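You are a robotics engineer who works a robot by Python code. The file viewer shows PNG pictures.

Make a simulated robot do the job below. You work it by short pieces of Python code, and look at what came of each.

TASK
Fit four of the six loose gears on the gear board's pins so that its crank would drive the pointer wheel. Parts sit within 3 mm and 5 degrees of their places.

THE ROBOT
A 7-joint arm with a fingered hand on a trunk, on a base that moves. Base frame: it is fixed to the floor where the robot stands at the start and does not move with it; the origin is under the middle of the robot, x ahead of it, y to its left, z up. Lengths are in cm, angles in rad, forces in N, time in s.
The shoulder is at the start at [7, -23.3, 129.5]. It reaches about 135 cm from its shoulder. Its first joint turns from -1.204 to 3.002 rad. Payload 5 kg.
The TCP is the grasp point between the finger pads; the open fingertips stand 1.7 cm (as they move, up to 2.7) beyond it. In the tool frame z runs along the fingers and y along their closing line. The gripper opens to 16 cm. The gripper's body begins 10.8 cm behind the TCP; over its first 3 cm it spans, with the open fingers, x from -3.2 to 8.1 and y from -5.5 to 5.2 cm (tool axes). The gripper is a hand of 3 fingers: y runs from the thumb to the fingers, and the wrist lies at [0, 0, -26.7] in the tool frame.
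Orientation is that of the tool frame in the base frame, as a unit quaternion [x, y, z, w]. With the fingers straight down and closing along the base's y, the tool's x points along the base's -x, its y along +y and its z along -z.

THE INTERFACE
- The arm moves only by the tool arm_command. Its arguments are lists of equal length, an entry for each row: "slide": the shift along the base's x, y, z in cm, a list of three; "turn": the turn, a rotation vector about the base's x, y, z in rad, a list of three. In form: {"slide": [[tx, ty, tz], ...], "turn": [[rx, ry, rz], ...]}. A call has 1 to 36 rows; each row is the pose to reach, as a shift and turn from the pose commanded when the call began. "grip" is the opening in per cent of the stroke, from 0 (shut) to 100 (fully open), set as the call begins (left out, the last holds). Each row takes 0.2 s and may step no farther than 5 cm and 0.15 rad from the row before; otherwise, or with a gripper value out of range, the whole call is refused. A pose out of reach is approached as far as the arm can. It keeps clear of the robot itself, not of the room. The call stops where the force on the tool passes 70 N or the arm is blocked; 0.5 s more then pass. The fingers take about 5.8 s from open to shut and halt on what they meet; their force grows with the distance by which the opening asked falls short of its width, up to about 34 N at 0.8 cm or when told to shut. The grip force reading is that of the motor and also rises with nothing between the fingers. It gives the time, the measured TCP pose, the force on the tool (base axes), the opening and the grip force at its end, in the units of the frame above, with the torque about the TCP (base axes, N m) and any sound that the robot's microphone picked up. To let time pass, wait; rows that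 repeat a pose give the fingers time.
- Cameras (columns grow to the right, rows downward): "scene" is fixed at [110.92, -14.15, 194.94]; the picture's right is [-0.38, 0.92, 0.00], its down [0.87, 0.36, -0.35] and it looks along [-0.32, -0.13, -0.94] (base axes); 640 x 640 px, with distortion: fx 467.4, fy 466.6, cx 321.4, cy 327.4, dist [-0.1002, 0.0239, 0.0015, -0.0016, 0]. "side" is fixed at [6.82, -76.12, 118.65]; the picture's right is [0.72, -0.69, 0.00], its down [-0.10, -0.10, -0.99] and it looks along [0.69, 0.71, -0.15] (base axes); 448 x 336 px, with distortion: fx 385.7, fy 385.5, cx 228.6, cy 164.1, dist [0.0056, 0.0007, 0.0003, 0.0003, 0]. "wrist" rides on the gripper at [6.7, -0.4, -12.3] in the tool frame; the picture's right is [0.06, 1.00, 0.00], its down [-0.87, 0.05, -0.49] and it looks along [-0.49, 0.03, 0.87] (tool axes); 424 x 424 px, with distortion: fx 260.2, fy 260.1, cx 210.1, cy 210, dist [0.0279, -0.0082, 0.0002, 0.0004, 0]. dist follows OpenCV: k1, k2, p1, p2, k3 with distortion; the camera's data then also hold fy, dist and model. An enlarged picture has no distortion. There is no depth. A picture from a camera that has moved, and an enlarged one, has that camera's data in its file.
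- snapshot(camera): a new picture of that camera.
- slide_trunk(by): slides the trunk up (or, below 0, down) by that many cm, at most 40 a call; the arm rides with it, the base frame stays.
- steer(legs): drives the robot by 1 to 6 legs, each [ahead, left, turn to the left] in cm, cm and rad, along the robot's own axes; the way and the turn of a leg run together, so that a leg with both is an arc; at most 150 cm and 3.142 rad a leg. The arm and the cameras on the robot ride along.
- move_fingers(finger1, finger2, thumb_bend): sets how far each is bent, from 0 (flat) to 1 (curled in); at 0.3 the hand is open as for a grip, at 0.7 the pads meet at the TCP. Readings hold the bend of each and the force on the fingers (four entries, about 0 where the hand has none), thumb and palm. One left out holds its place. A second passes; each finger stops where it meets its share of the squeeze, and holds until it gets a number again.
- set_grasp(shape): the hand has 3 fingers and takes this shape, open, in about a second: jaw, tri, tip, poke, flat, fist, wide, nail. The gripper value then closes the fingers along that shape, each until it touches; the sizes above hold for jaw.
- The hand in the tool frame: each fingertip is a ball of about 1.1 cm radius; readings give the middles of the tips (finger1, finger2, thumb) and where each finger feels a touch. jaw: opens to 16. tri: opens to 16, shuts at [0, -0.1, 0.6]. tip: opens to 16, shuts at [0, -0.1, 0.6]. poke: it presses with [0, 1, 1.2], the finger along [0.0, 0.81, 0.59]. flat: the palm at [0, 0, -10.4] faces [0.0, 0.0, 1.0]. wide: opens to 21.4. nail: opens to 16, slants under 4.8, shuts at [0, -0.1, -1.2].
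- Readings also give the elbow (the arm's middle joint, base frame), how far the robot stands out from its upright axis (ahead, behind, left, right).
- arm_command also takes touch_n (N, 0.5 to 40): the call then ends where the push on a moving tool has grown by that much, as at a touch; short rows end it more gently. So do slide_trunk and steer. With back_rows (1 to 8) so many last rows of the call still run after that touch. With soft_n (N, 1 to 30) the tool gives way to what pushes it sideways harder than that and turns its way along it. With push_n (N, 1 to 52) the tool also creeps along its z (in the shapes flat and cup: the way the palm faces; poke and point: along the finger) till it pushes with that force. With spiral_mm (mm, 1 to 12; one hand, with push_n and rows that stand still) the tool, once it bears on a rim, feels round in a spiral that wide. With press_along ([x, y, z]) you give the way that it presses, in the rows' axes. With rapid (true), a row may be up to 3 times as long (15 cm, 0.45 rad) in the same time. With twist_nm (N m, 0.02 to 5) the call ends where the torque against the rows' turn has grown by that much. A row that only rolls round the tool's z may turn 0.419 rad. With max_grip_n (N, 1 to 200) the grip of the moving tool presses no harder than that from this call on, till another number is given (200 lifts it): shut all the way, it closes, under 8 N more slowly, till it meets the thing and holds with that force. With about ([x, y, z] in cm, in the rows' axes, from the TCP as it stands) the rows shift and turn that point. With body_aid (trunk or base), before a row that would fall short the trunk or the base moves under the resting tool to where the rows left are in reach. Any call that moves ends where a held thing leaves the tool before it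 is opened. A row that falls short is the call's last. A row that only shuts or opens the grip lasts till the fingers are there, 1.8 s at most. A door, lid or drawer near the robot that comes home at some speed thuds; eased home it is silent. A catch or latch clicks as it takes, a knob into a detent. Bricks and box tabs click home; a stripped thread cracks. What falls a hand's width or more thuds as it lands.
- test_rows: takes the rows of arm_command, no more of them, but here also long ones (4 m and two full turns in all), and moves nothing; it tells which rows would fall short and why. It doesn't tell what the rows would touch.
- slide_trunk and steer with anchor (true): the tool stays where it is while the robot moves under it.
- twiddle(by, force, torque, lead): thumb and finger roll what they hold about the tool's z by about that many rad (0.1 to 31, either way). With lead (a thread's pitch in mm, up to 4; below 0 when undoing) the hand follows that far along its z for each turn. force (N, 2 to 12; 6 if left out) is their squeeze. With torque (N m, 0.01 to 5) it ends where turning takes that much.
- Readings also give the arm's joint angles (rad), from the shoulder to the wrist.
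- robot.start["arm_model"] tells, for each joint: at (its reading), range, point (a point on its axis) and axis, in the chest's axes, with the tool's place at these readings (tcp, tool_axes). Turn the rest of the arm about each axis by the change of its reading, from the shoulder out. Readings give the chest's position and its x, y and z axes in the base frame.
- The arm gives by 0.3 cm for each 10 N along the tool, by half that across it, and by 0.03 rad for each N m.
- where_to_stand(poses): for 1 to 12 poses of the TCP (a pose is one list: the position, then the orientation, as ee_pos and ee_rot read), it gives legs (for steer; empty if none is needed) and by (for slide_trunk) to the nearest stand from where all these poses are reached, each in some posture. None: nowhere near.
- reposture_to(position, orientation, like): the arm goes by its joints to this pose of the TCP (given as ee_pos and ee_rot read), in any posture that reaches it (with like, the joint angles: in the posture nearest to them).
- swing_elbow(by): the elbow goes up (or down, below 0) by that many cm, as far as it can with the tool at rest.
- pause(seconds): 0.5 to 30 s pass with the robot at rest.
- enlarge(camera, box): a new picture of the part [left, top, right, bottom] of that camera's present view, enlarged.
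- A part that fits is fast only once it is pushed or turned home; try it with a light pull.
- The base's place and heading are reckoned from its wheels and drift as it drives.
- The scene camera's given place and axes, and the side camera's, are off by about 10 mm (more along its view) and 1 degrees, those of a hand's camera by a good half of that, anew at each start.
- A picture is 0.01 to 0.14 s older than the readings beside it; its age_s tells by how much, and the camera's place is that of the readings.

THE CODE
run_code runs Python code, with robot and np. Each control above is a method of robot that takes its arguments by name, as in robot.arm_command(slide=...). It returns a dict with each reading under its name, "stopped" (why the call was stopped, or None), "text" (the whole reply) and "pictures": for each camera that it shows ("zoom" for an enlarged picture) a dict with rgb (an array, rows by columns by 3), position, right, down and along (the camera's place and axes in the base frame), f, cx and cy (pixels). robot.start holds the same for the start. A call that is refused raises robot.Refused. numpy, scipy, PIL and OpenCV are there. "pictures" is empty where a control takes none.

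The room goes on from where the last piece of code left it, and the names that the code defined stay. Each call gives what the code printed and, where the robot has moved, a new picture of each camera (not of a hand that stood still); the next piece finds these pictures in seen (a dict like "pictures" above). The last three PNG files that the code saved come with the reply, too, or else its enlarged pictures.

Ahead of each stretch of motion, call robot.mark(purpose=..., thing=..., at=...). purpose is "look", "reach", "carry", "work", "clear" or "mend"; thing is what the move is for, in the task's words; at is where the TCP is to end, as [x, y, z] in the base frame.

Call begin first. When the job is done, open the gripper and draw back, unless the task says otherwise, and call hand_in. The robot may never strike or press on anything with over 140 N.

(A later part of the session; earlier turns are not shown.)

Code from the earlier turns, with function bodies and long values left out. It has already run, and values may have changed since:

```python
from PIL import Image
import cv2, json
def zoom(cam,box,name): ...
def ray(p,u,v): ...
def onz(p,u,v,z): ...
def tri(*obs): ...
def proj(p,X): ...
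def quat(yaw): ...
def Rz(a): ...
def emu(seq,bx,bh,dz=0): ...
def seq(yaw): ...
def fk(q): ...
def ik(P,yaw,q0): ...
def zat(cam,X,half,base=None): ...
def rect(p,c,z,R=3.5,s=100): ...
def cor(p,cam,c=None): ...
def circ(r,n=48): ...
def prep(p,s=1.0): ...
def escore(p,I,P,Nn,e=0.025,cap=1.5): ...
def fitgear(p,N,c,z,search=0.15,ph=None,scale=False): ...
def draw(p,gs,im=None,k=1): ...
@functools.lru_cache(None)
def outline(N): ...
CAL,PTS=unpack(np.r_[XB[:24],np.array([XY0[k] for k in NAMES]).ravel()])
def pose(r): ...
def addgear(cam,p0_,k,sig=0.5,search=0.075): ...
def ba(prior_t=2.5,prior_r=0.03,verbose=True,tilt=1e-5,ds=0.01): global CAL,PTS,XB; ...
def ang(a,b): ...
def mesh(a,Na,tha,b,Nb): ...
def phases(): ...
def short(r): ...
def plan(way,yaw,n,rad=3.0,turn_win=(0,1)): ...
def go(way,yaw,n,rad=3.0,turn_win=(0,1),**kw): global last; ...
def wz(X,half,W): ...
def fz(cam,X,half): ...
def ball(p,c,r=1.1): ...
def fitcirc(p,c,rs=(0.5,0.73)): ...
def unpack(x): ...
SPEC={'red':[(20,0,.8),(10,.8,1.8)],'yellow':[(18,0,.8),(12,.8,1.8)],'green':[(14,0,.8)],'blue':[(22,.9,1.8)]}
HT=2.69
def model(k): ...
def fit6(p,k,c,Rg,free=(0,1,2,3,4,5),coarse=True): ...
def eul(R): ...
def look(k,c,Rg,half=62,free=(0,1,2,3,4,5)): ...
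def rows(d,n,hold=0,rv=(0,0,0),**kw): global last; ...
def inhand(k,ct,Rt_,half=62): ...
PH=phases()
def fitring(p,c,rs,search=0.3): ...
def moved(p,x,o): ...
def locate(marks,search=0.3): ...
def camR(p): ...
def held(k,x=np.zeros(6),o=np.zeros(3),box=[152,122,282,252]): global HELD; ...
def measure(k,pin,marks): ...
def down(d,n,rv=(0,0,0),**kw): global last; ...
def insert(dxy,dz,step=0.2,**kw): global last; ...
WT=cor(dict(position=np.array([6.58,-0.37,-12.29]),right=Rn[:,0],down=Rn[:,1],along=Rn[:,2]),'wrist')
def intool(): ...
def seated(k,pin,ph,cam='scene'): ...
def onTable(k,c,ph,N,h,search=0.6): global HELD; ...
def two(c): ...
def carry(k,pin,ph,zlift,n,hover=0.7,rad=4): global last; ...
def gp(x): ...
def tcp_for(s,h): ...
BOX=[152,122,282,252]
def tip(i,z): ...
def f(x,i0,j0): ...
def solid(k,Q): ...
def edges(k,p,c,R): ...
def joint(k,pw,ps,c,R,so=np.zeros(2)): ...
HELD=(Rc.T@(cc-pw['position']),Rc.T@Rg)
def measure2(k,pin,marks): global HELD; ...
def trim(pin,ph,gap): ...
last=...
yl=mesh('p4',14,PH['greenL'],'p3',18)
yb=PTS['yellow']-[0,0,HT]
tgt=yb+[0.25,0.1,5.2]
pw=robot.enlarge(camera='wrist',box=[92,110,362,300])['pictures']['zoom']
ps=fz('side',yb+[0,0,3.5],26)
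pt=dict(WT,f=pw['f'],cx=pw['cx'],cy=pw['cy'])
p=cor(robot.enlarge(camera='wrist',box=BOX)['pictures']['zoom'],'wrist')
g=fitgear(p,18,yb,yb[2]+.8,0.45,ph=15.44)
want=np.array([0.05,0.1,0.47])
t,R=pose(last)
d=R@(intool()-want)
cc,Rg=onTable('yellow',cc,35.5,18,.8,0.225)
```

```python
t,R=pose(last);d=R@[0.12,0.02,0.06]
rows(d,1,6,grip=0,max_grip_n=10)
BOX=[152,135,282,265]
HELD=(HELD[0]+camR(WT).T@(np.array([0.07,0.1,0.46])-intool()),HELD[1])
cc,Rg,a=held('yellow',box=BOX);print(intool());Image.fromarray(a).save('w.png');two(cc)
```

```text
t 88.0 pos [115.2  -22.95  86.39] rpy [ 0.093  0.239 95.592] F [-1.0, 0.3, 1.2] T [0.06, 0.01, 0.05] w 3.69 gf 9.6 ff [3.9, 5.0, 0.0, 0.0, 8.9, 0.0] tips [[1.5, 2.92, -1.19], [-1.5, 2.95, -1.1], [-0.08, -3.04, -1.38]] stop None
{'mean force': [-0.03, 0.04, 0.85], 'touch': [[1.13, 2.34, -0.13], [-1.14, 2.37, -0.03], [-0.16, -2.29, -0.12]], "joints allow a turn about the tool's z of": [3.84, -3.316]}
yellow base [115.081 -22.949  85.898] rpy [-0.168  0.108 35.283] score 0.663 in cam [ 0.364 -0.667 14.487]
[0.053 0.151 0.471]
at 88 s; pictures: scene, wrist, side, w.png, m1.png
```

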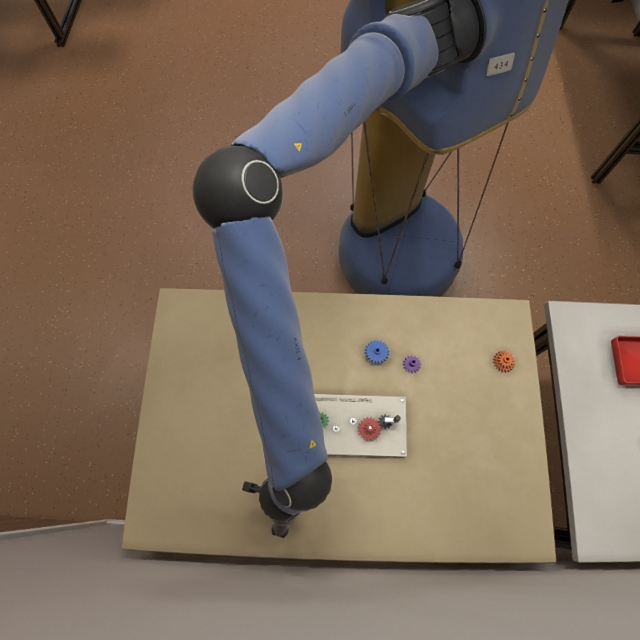

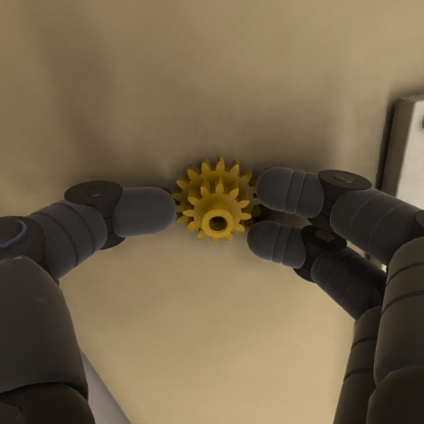

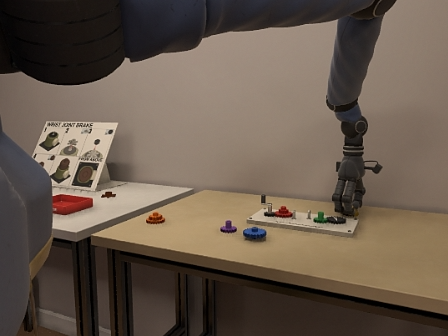

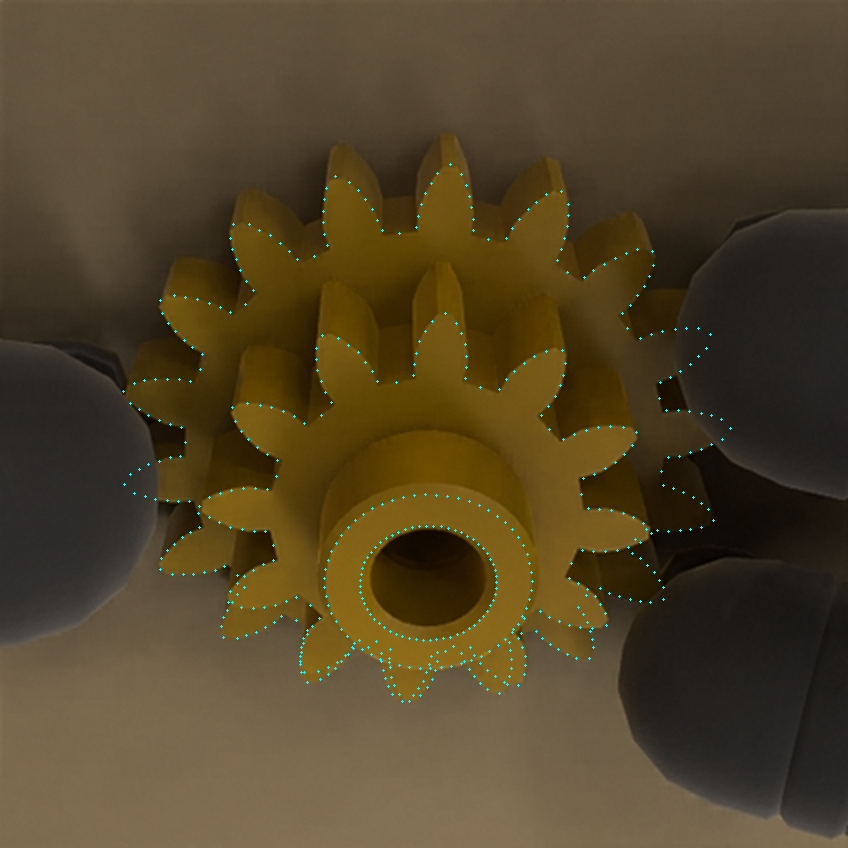

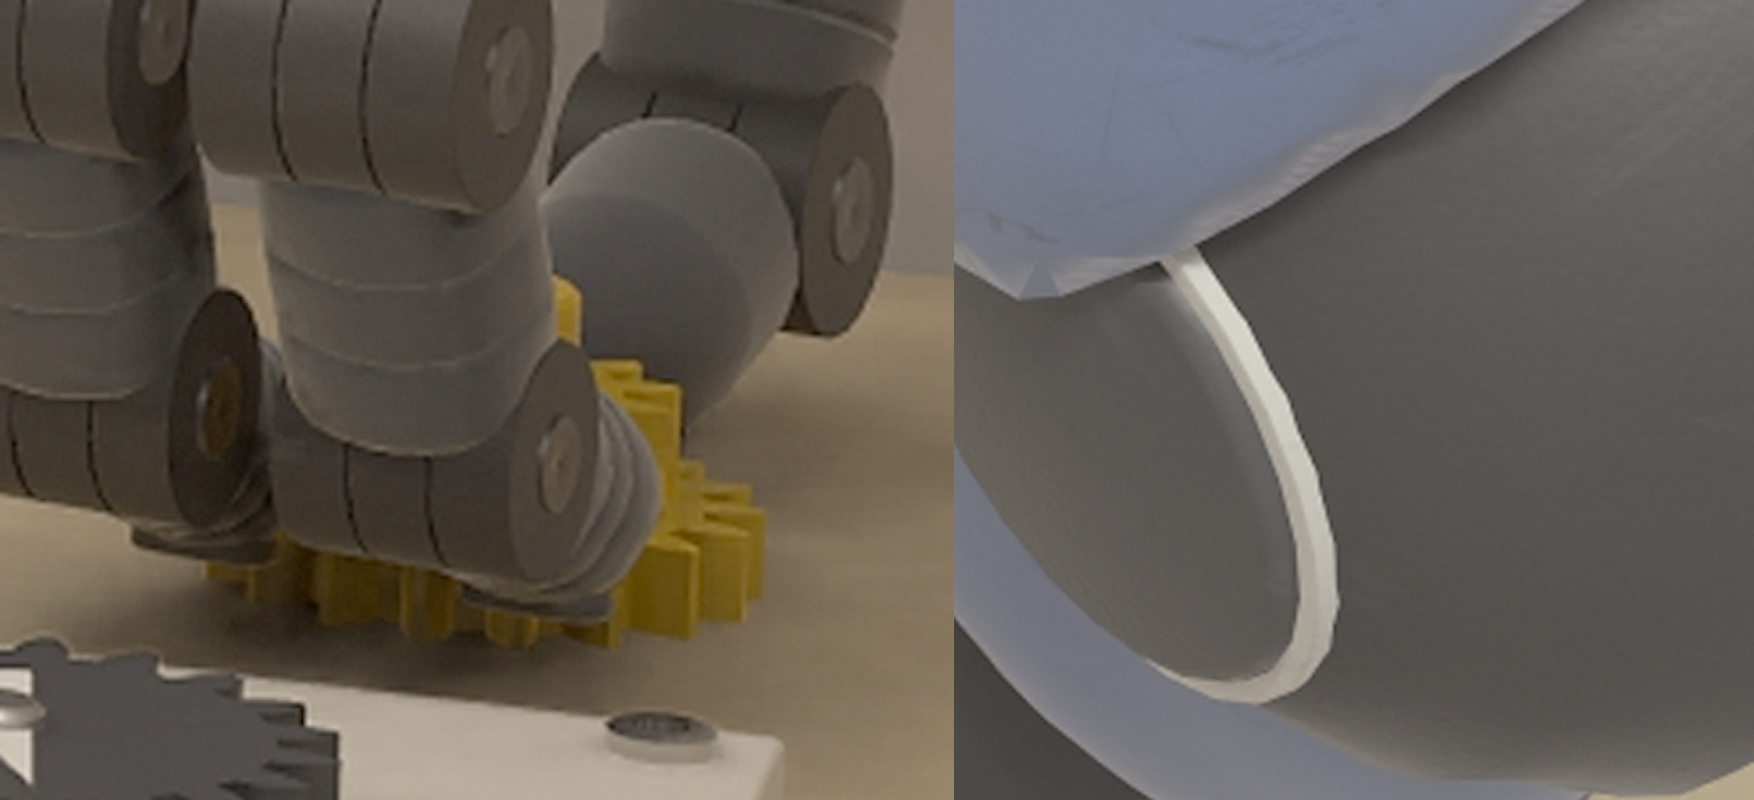

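```python
carry('yellow','p3',yl+20,92.0,18,hover=0.75,rad=2.5)
print(last.get('touch'))
def measure3(k,pin,marks):
    x,o=locate(marks);cc,Rg,a=held(k,x,o,BOX)
    print('to pin top',PTS[pin]-cc,'in tool',intool())
    p=cor(fz('side',cc+[0,0,.3],26),'side');N,z0,z1=SPEC[k][0];O=outline(N)[0]
    O=O[np.linalg.norm(O,axis=1)>N/8+.2]
    b=draw(p,[(O+[0,0,z0])@Rg.T+cc,(O+[0,0,z1])@Rg.T+cc],k=2.546)
    Image.fromarray(np.hstack([a,b[:848]])).save('w.png')
    return cc,Rg
if last['stopped'] is None: cc,Rg=measure3('yellow','p3',['ptr','greenL','s1','redL'])
```

```text
[0.32  0.1   1.604] [ 98.278 -18.899  90.98 ]
t 92.1 pos [ 98.29 -19.01  90.97] rpy [ 0.162 -0.01  97.218] F [0.2, 0.4, -1.1] T [0.03, -0.03, 0.03] w 3.69 gf 9.6 ff [3.8, 4.7, 0.0, 0.1, 8.5, 0.0] tips [[1.5, 2.92, -1.19], [-1.5, 2.95, -1.1], [-0.08, -3.04, -1.38]] stop None
{'touch': [[1.09, 2.31, -0.13], [-1.16, 2.3, -0.08], [-0.01, -2.25, -0.22]], "joints allow a turn about the tool's z of": [3.491, -2.967]}
[[1.09, 2.31, -0.13], [-1.16, 2.3, -0.08], [-0.01, -2.25, -0.22]]
cam shift [-0.137 -0.1    0.011] [-0.04   0.1   -0.175] res {'ptr': [-1.0, 0.3], 'greenL': [1.4, -0.1], 's1': [0.0, 0.3], 'redL': [-0.4, -0.3]}
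yellow base [ 97.95  -19.109  90.572] rpy [ 0.27   0.11  36.629] score 0.721 in cam [ 0.363 -0.671 14.479]
to pin top [ 0.104  0.059 -0.813] in tool [0.06  0.15  0.465]
at 92 s; pictures: scene, wrist, side, m1.png, w.png
```

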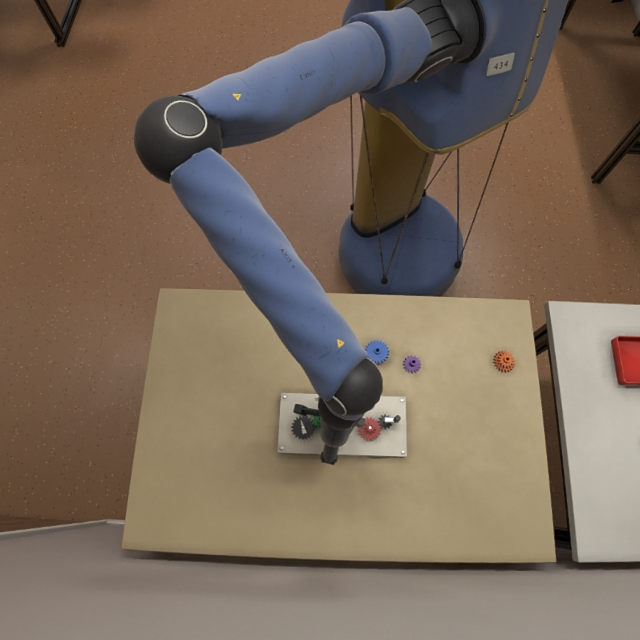

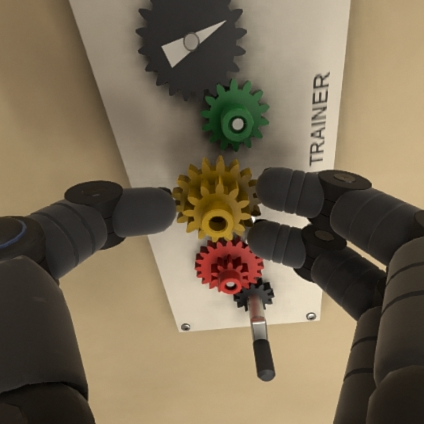

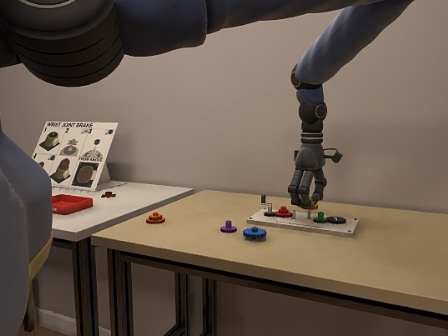

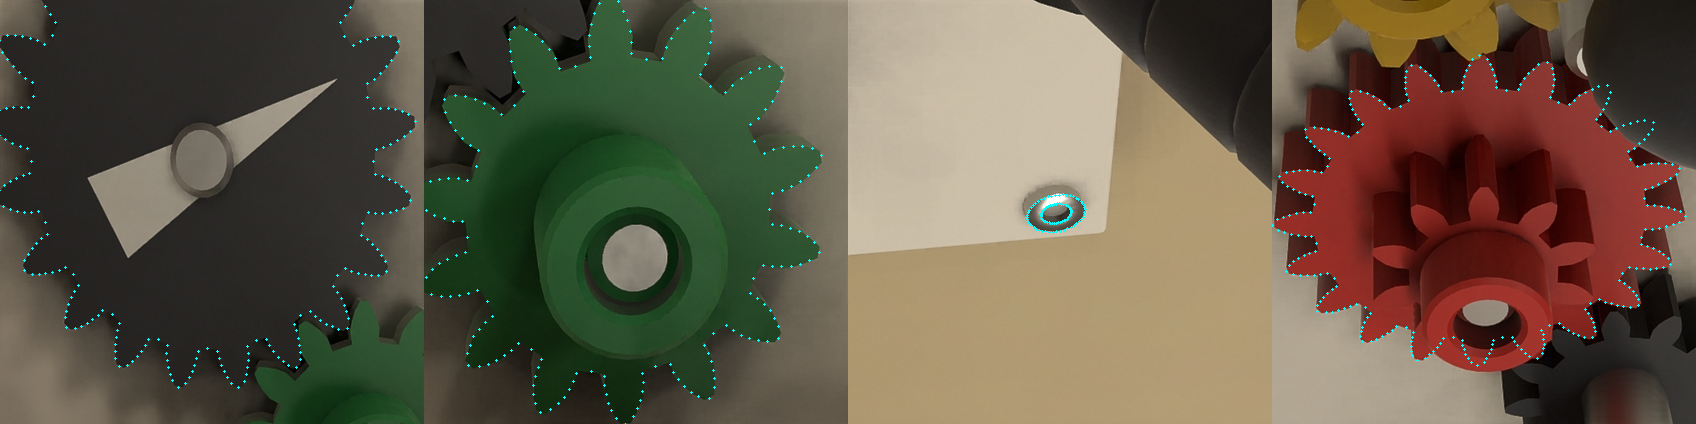

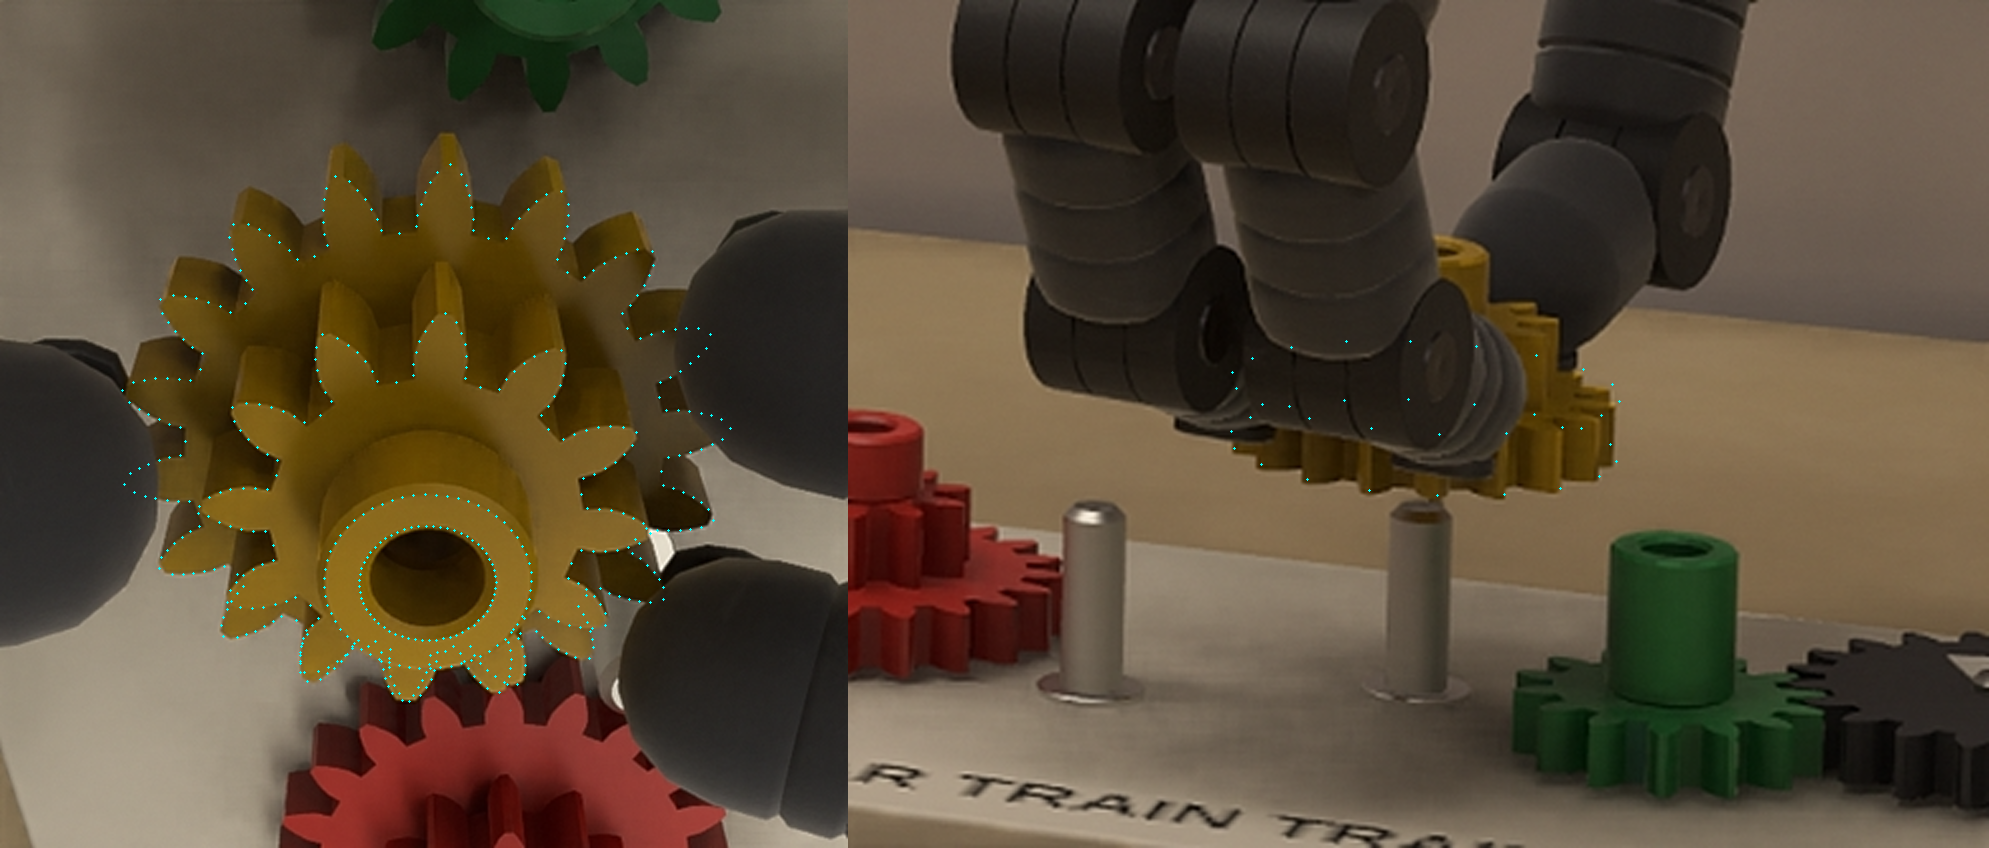

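```python
PTS['greenL']=PTS['greenL']+[0.03,0.008,0];PTS['redL']=PTS['redL']+[-0.008,0.022,0]
down(np.array([0.06,0.05,-0.58]),3)
MK=['ptr','greenL','s1','s2','redL']
cc,Rg=measure3('yellow','p3',MK);e=(PTS['p3']-cc)[:2]
if np.linalg.norm(e)<0.2:
    insert(0.85*e,cc[2]-PTS['w3'][2]+0.08,touch_n=4)
    cc,Rg=measure3('yellow','p3',MK)
```

```text
t 92.9 pos [ 98.22 -18.91  90.55] rpy [ 0.076 -0.086 97.218] F [0.3, 0.2, -0.5] T [-0.01, 0.01, -0.02] w 3.69 gf 9.9 ff [3.8, 4.8, 0.1, 0.0, 8.5, 0.1] tips [[1.5, 2.92, -1.19], [-1.5, 2.95, -1.1], [-0.08, -3.04, -1.38]] stop None
{'touch': [[1.05, 2.33, -0.13], [-1.2, 2.25, -0.08], [-0.13, -2.3, -0.16]], "joints allow a turn about the tool's z of": [3.491, -2.967]}
cam shift [-0.166  0.025 -0.029] [ 0.104 -0.002 -0.15 ] res {'ptr': [0.0, 0.1], 'greenL': [0.1, -0.1], 's1': [-0.2, 0.1], 's2': [0.2, 0.2], 'redL': [-0.1, -0.0]}
yellow base [ 98.012 -19.057  90.065] rpy [ 0.265 -0.013 36.692] score 0.702 in cam [ 0.363 -0.671 14.479]
to pin top [ 0.042  0.007 -0.305] in tool [0.061 0.15  0.465]
t 94.7 pos [ 98.36 -18.84  90.01] rpy [ 0.162 -0.01  97.057] F [1.9, -1.8, -0.9] T [-0.05, -0.02, -0.05] w 3.7 gf 9.9 ff [3.6, 4.2, 0.0, 0.0, 9.2, 0.0] tips [[1.5, 2.92, -1.19], [-1.5, 2.95, -1.1], [-0.08, -3.04, -1.38]] stop stopped in row 7: the force on the tool changed by as much as was asked; the commanded pose now lies on the row's line, as far along as the tool got
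{'touch': [[1.04, 2.34, -0.11], [-1.22, 2.29, -0.16], [-0.1, -2.31, -0.18]], "joints allow a turn about the tool's z of": [3.491, -2.967], 'stopped in row 7': "the force on the tool changed by as much as was asked; the commanded pose now lies on the row's line, as far along as the tool got"}
cam shift [-0.082 -0.019  0.061] [ 0.075 -0.018 -0.203] res {'ptr': [-0.1, 0.1], 'greenL': [0.2, -0.1], 's1': [-0.2, 0.1], 's2': [0.1, 0.1], 'redL': [-0.1, -0.0]}
yellow base [ 98.052 -19.05   89.553] rpy [-1.209  0.834 36.614] score 0.715 in cam [ 0.351 -0.687 14.51 ]
to pin top [0.001 0.    0.207] in tool [0.058 0.137 0.5  ]
at 95 s; pictures: scene, wrist, side, m1.png, w.png
```

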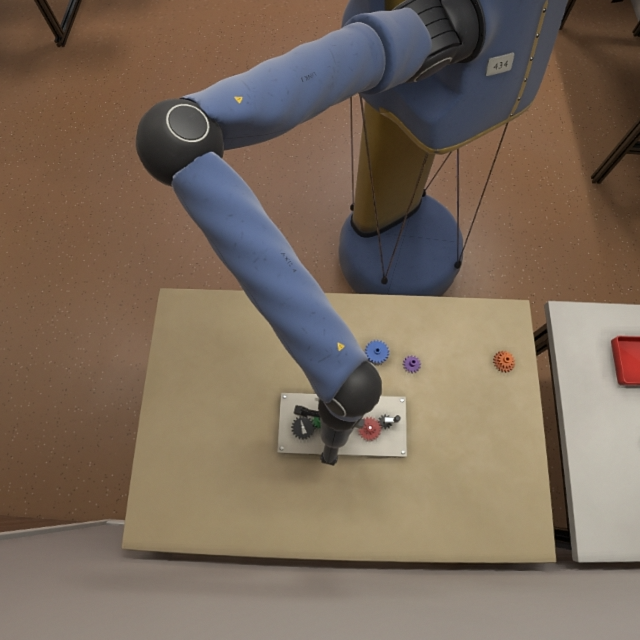

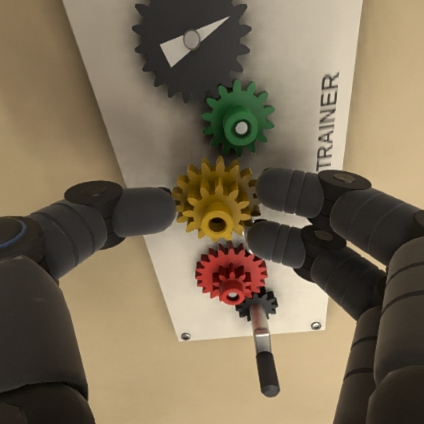

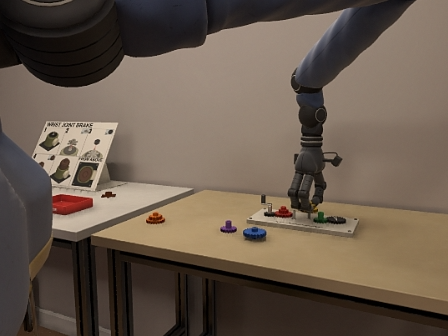

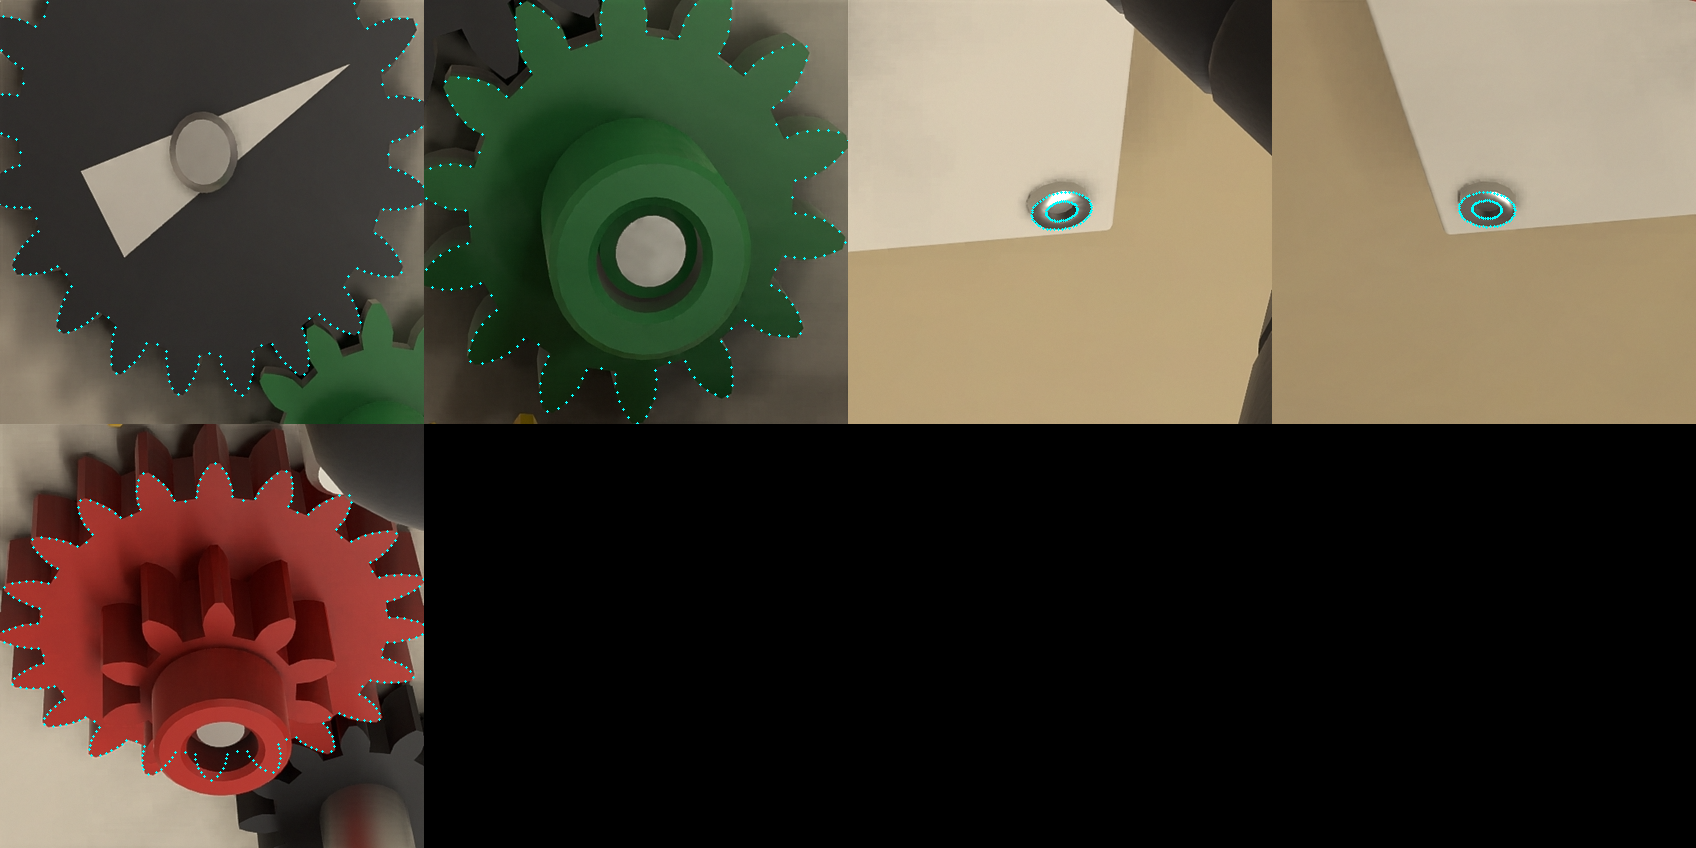

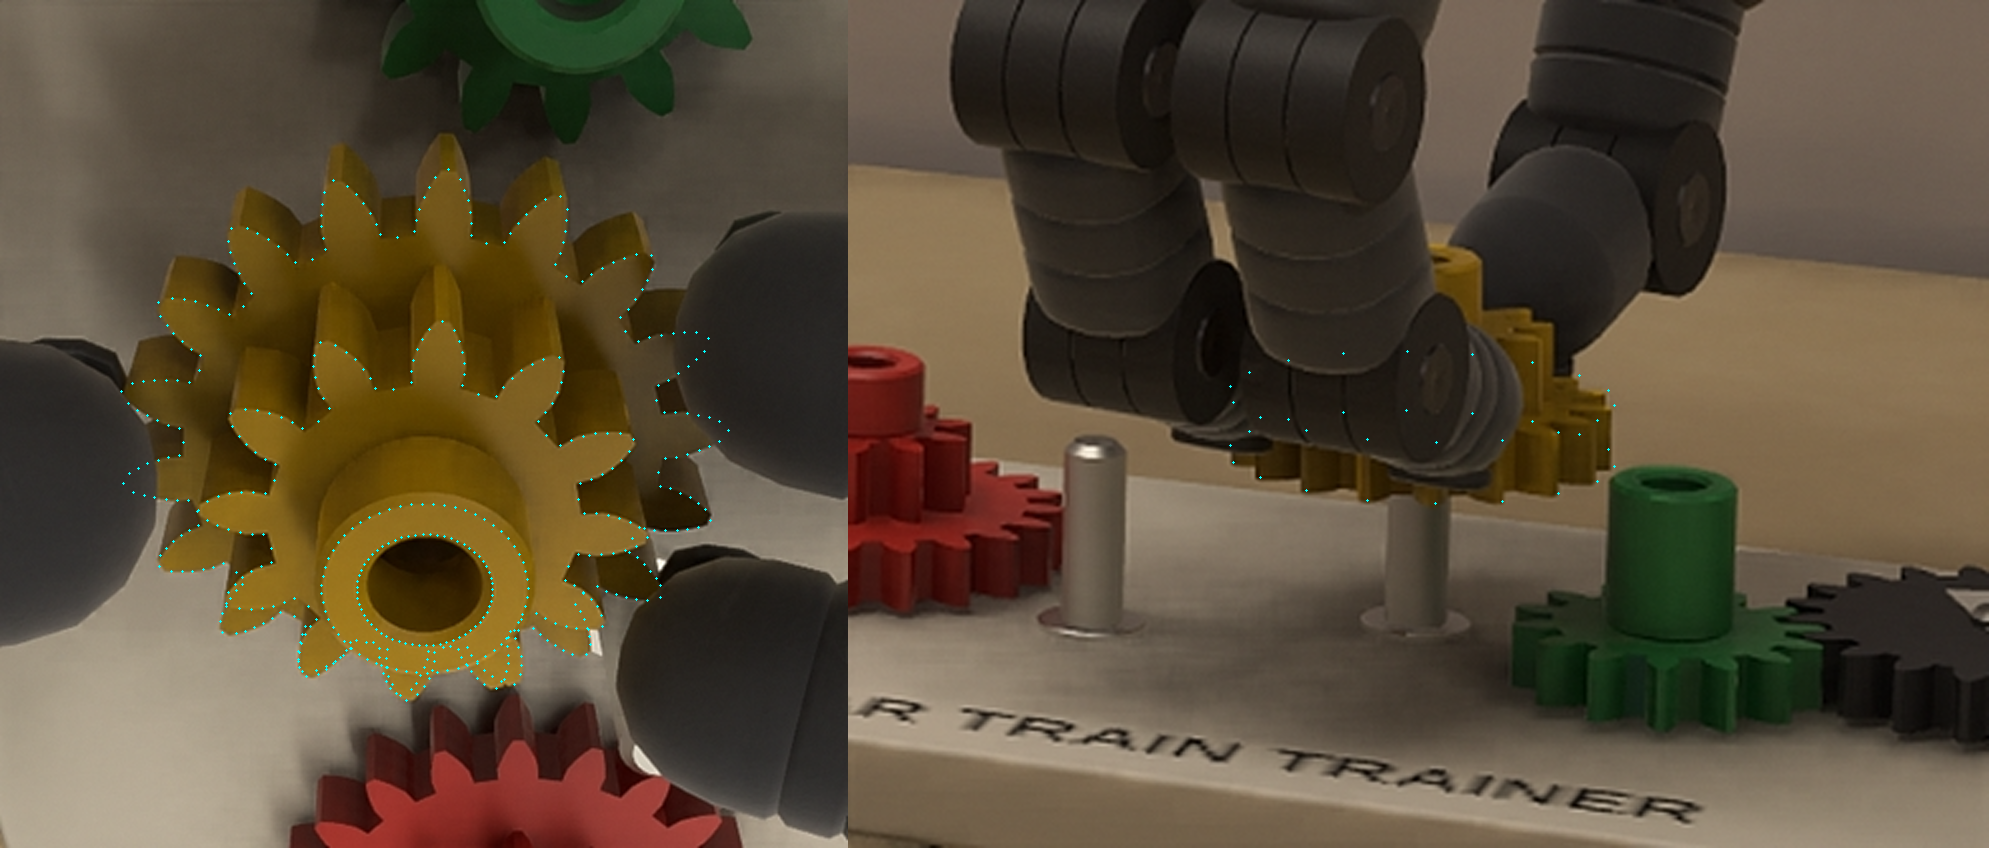

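```python
dz=cc[2]-PTS['w3'][2]+0.03
zs=np.r_[0.03,np.arange(0.15,dz-0.05,0.18),dz];l=np.r_[0.7,np.ones(len(zs)-1)]
last=robot.arm_command(slide=np.c_[l*0.05+0.02*zs,-l*0.05,-zs].tolist(),turn=np.zeros((len(zs),3)).tolist(),touch_n=6);short(last)
cc,Rg=measure3('yellow','p3',MK)
```

```text
t 97.8 pos [ 98.4  -18.98  87.96] rpy [-0.01  -0.162 97.218] F [-3.3, 0.0, 0.8] T [0.01, 0.02, -0.01] w 3.65 gf 10.3 ff [4.9, 6.0, 0.1, 0.1, 7.5, 0.0] tips [[1.54, 2.96, -1.1], [-1.5, 2.95, -1.1], [-0.08, -3.04, -1.38]] stop None
{'touch': [[1.15, 2.3, -0.12], [-1.25, 2.29, -0.08], [-0.16, -2.21, -0.18]], "joints allow a turn about the tool's z of": [3.491, -2.967]}
cam shift [-0.284  0.107 -0.057] [ 0.163 -0.007 -0.106] res {'ptr': [-0.2, 0.3], 'greenL': [0.3, -0.3], 's1': [-0.2, 0.1], 's2': [0.1, 0.1], 'redL': [-0.1, 0.1]}
yellow base [ 98.108 -19.091  87.448] rpy [-1.524 -0.265 36.181] score 0.734 in cam [ 0.4   -0.685 14.474]
to pin top [-0.054  0.041  2.312] in tool [0.077 0.186 0.468]
at 98 s; pictures: scene, wrist, side, m1.png, w.png
```

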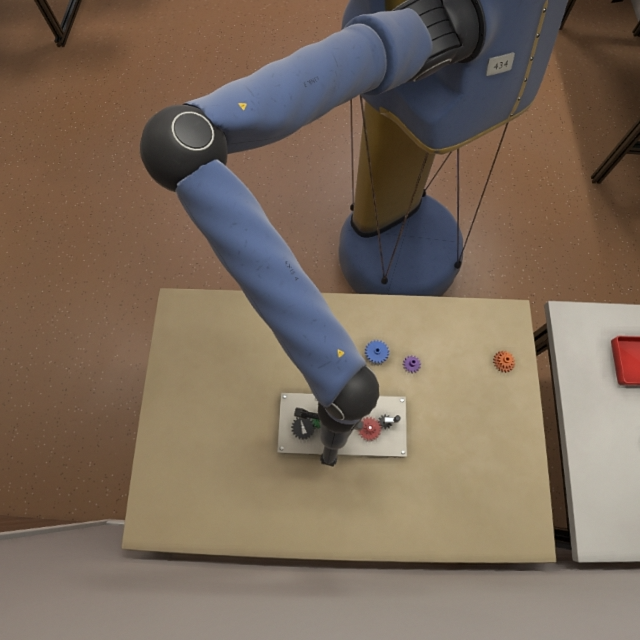

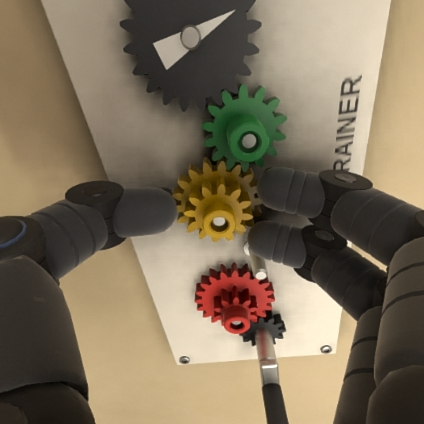

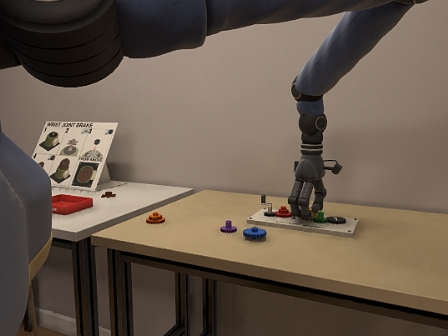

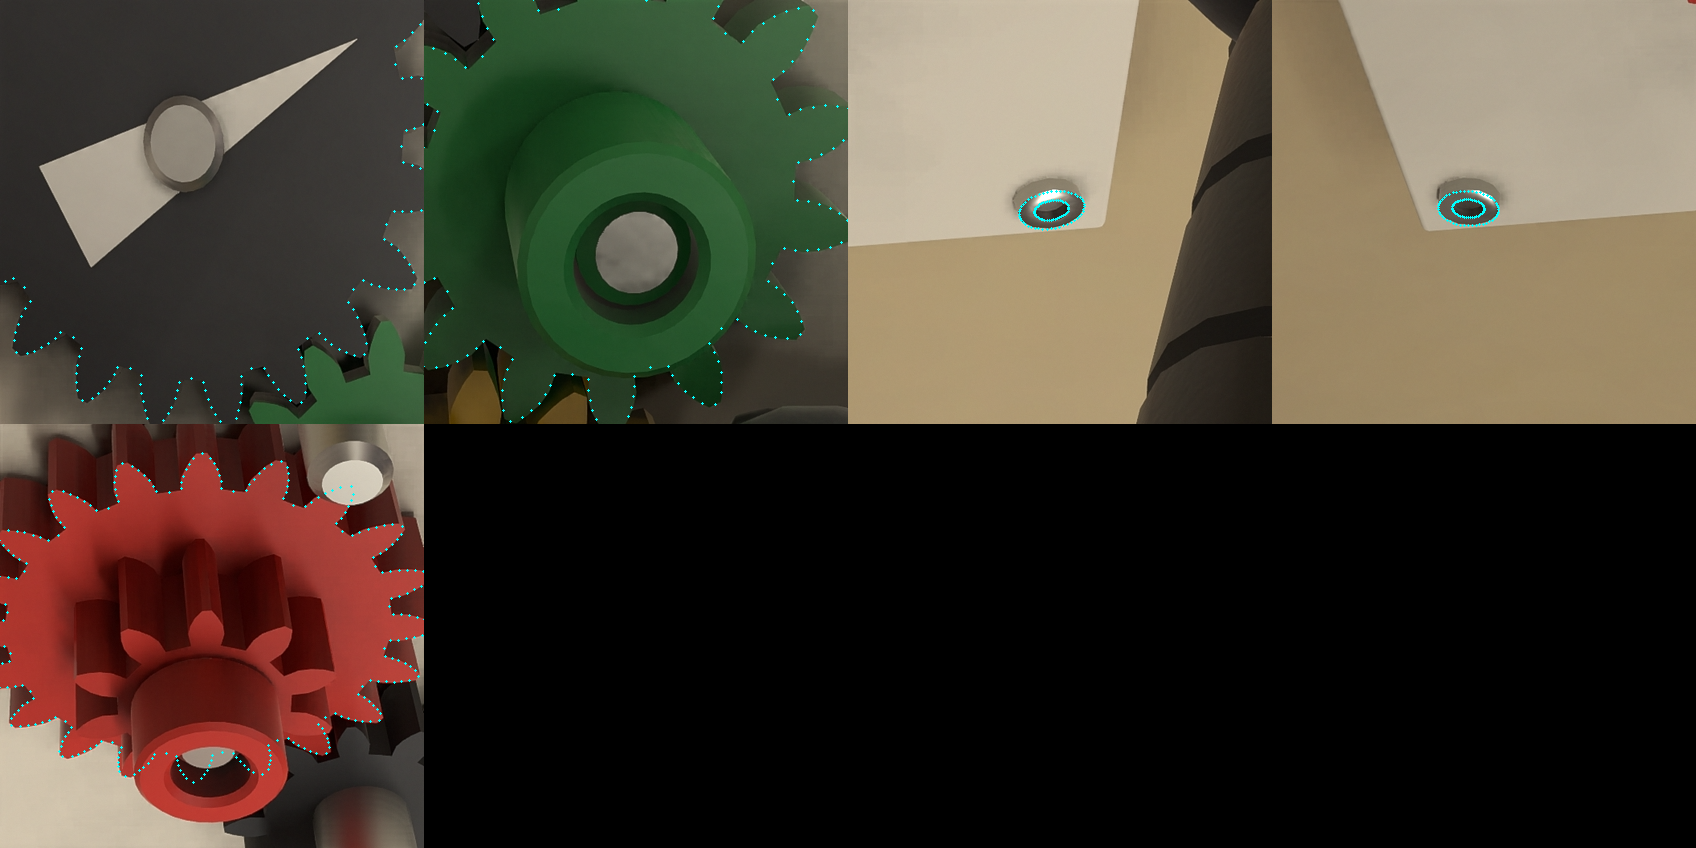

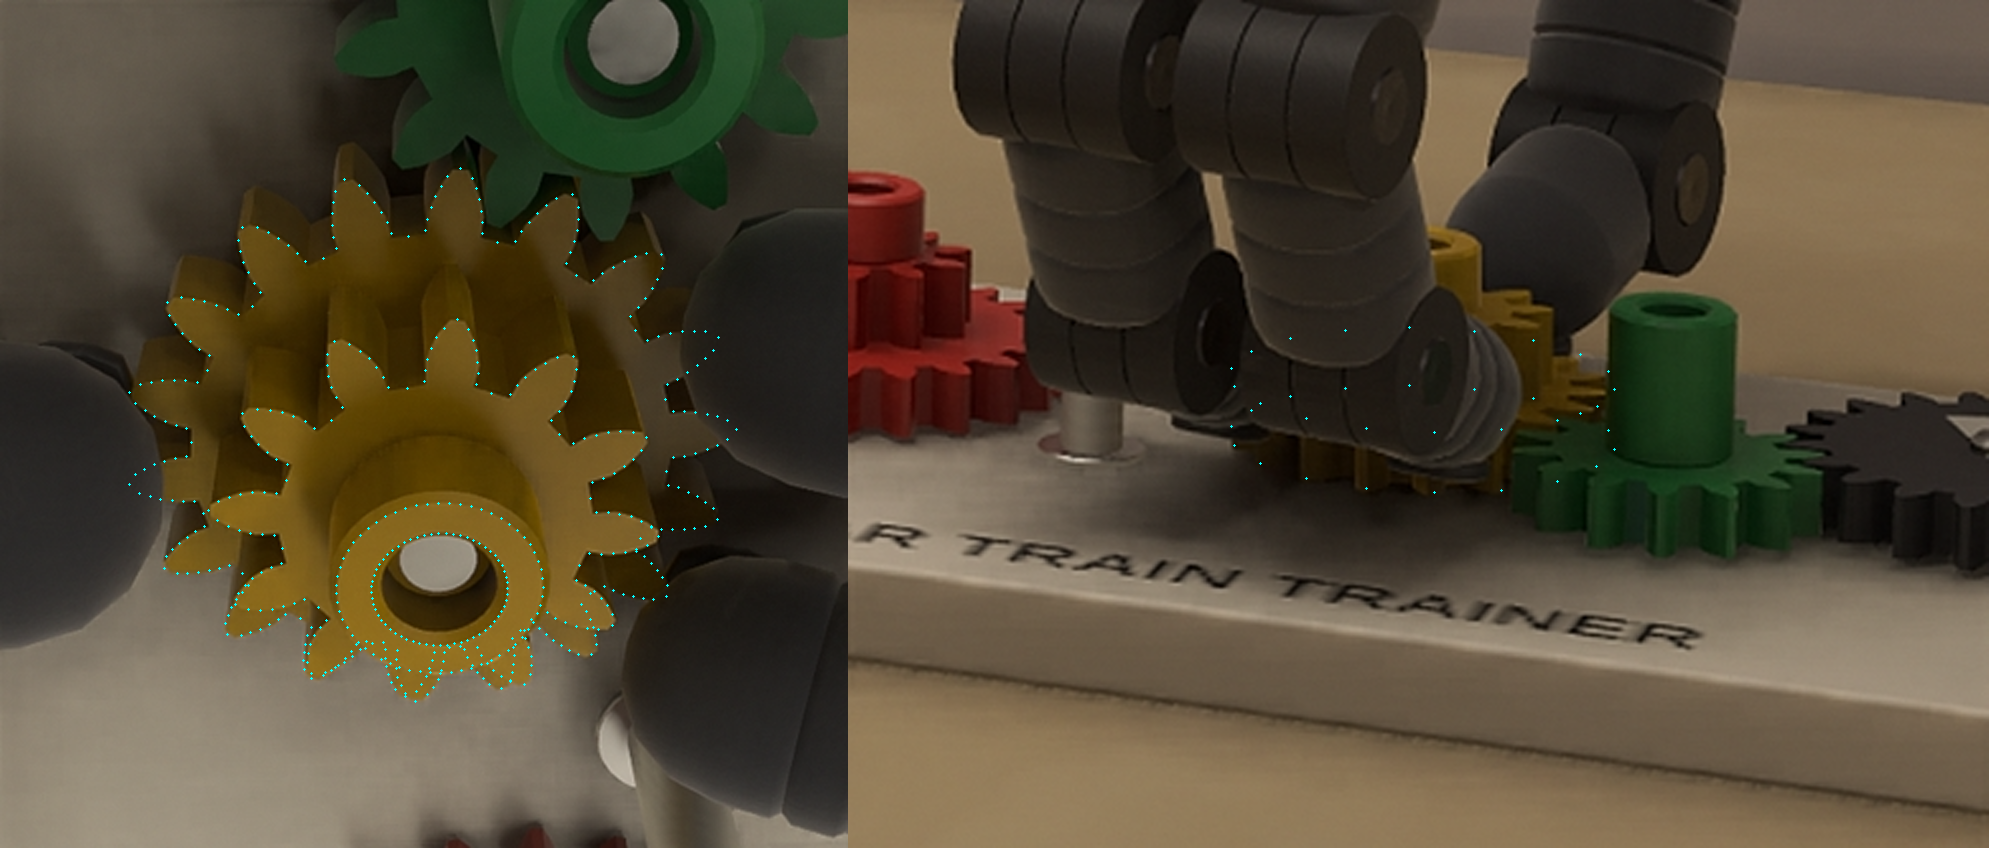

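```python
t,R=pose(last)
robot.mark(purpose='work',thing='yellow gear',at=t.tolist())
rows([-0.07,0.01,-0.03],4,rv=[0,0,np.radians(-5.0)],touch_n=8)
PH['greenL']+=5.5;PH['ptr']=(PH['ptr']-3.8)%18
cc,Rg=measure3('yellow','p3',['greenL','s1','s2','redL','ptr'])
print(mesh('p3',12,eul(Rg)[2],'p2',22),mesh('p1',10,PH['redU'],'p2',22))
```

```text
t 99.1 pos [ 98.39 -18.99  87.94] rpy [-0.083 -0.079 92.269] F [-1.9, -0.5, -1.1] T [0.02, 0.04, 0.05] w 3.65 gf 9.5 ff [4.3, 5.5, 0.1, 0.1, 7.9, 0.1] tips [[1.54, 2.96, -1.1], [-1.5, 2.95, -1.1], [-0.08, -3.04, -1.38]] stop None
{'touch': [[1.12, 2.44, -0.19], [-1.19, 2.34, -0.07], [-0.22, -2.23, -0.22]], "joints allow a turn about the tool's z of": [3.491, -3.142]}
cam shift [-0.048 -0.04  -0.02 ] [-0.28  -0.085  0.066] res {'greenL': [-1.0, 2.6], 's1': [-0.9, 0.3], 's2': [0.3, 0.2], 'redL': [1.6, -0.6], 'ptr': [0.4, -5.0]}
yellow base [ 98.147 -19.108  87.463] rpy [-1.373 -0.361 31.442] score 0.724 in cam [ 0.4   -0.684 14.487]
to pin top [-0.094  0.058  2.296] in tool [0.07  0.186 0.479]
1.5903290540283095 1.7775198821924612
at 99 s; pictures: scene, wrist, side, m1.png, w.png
```

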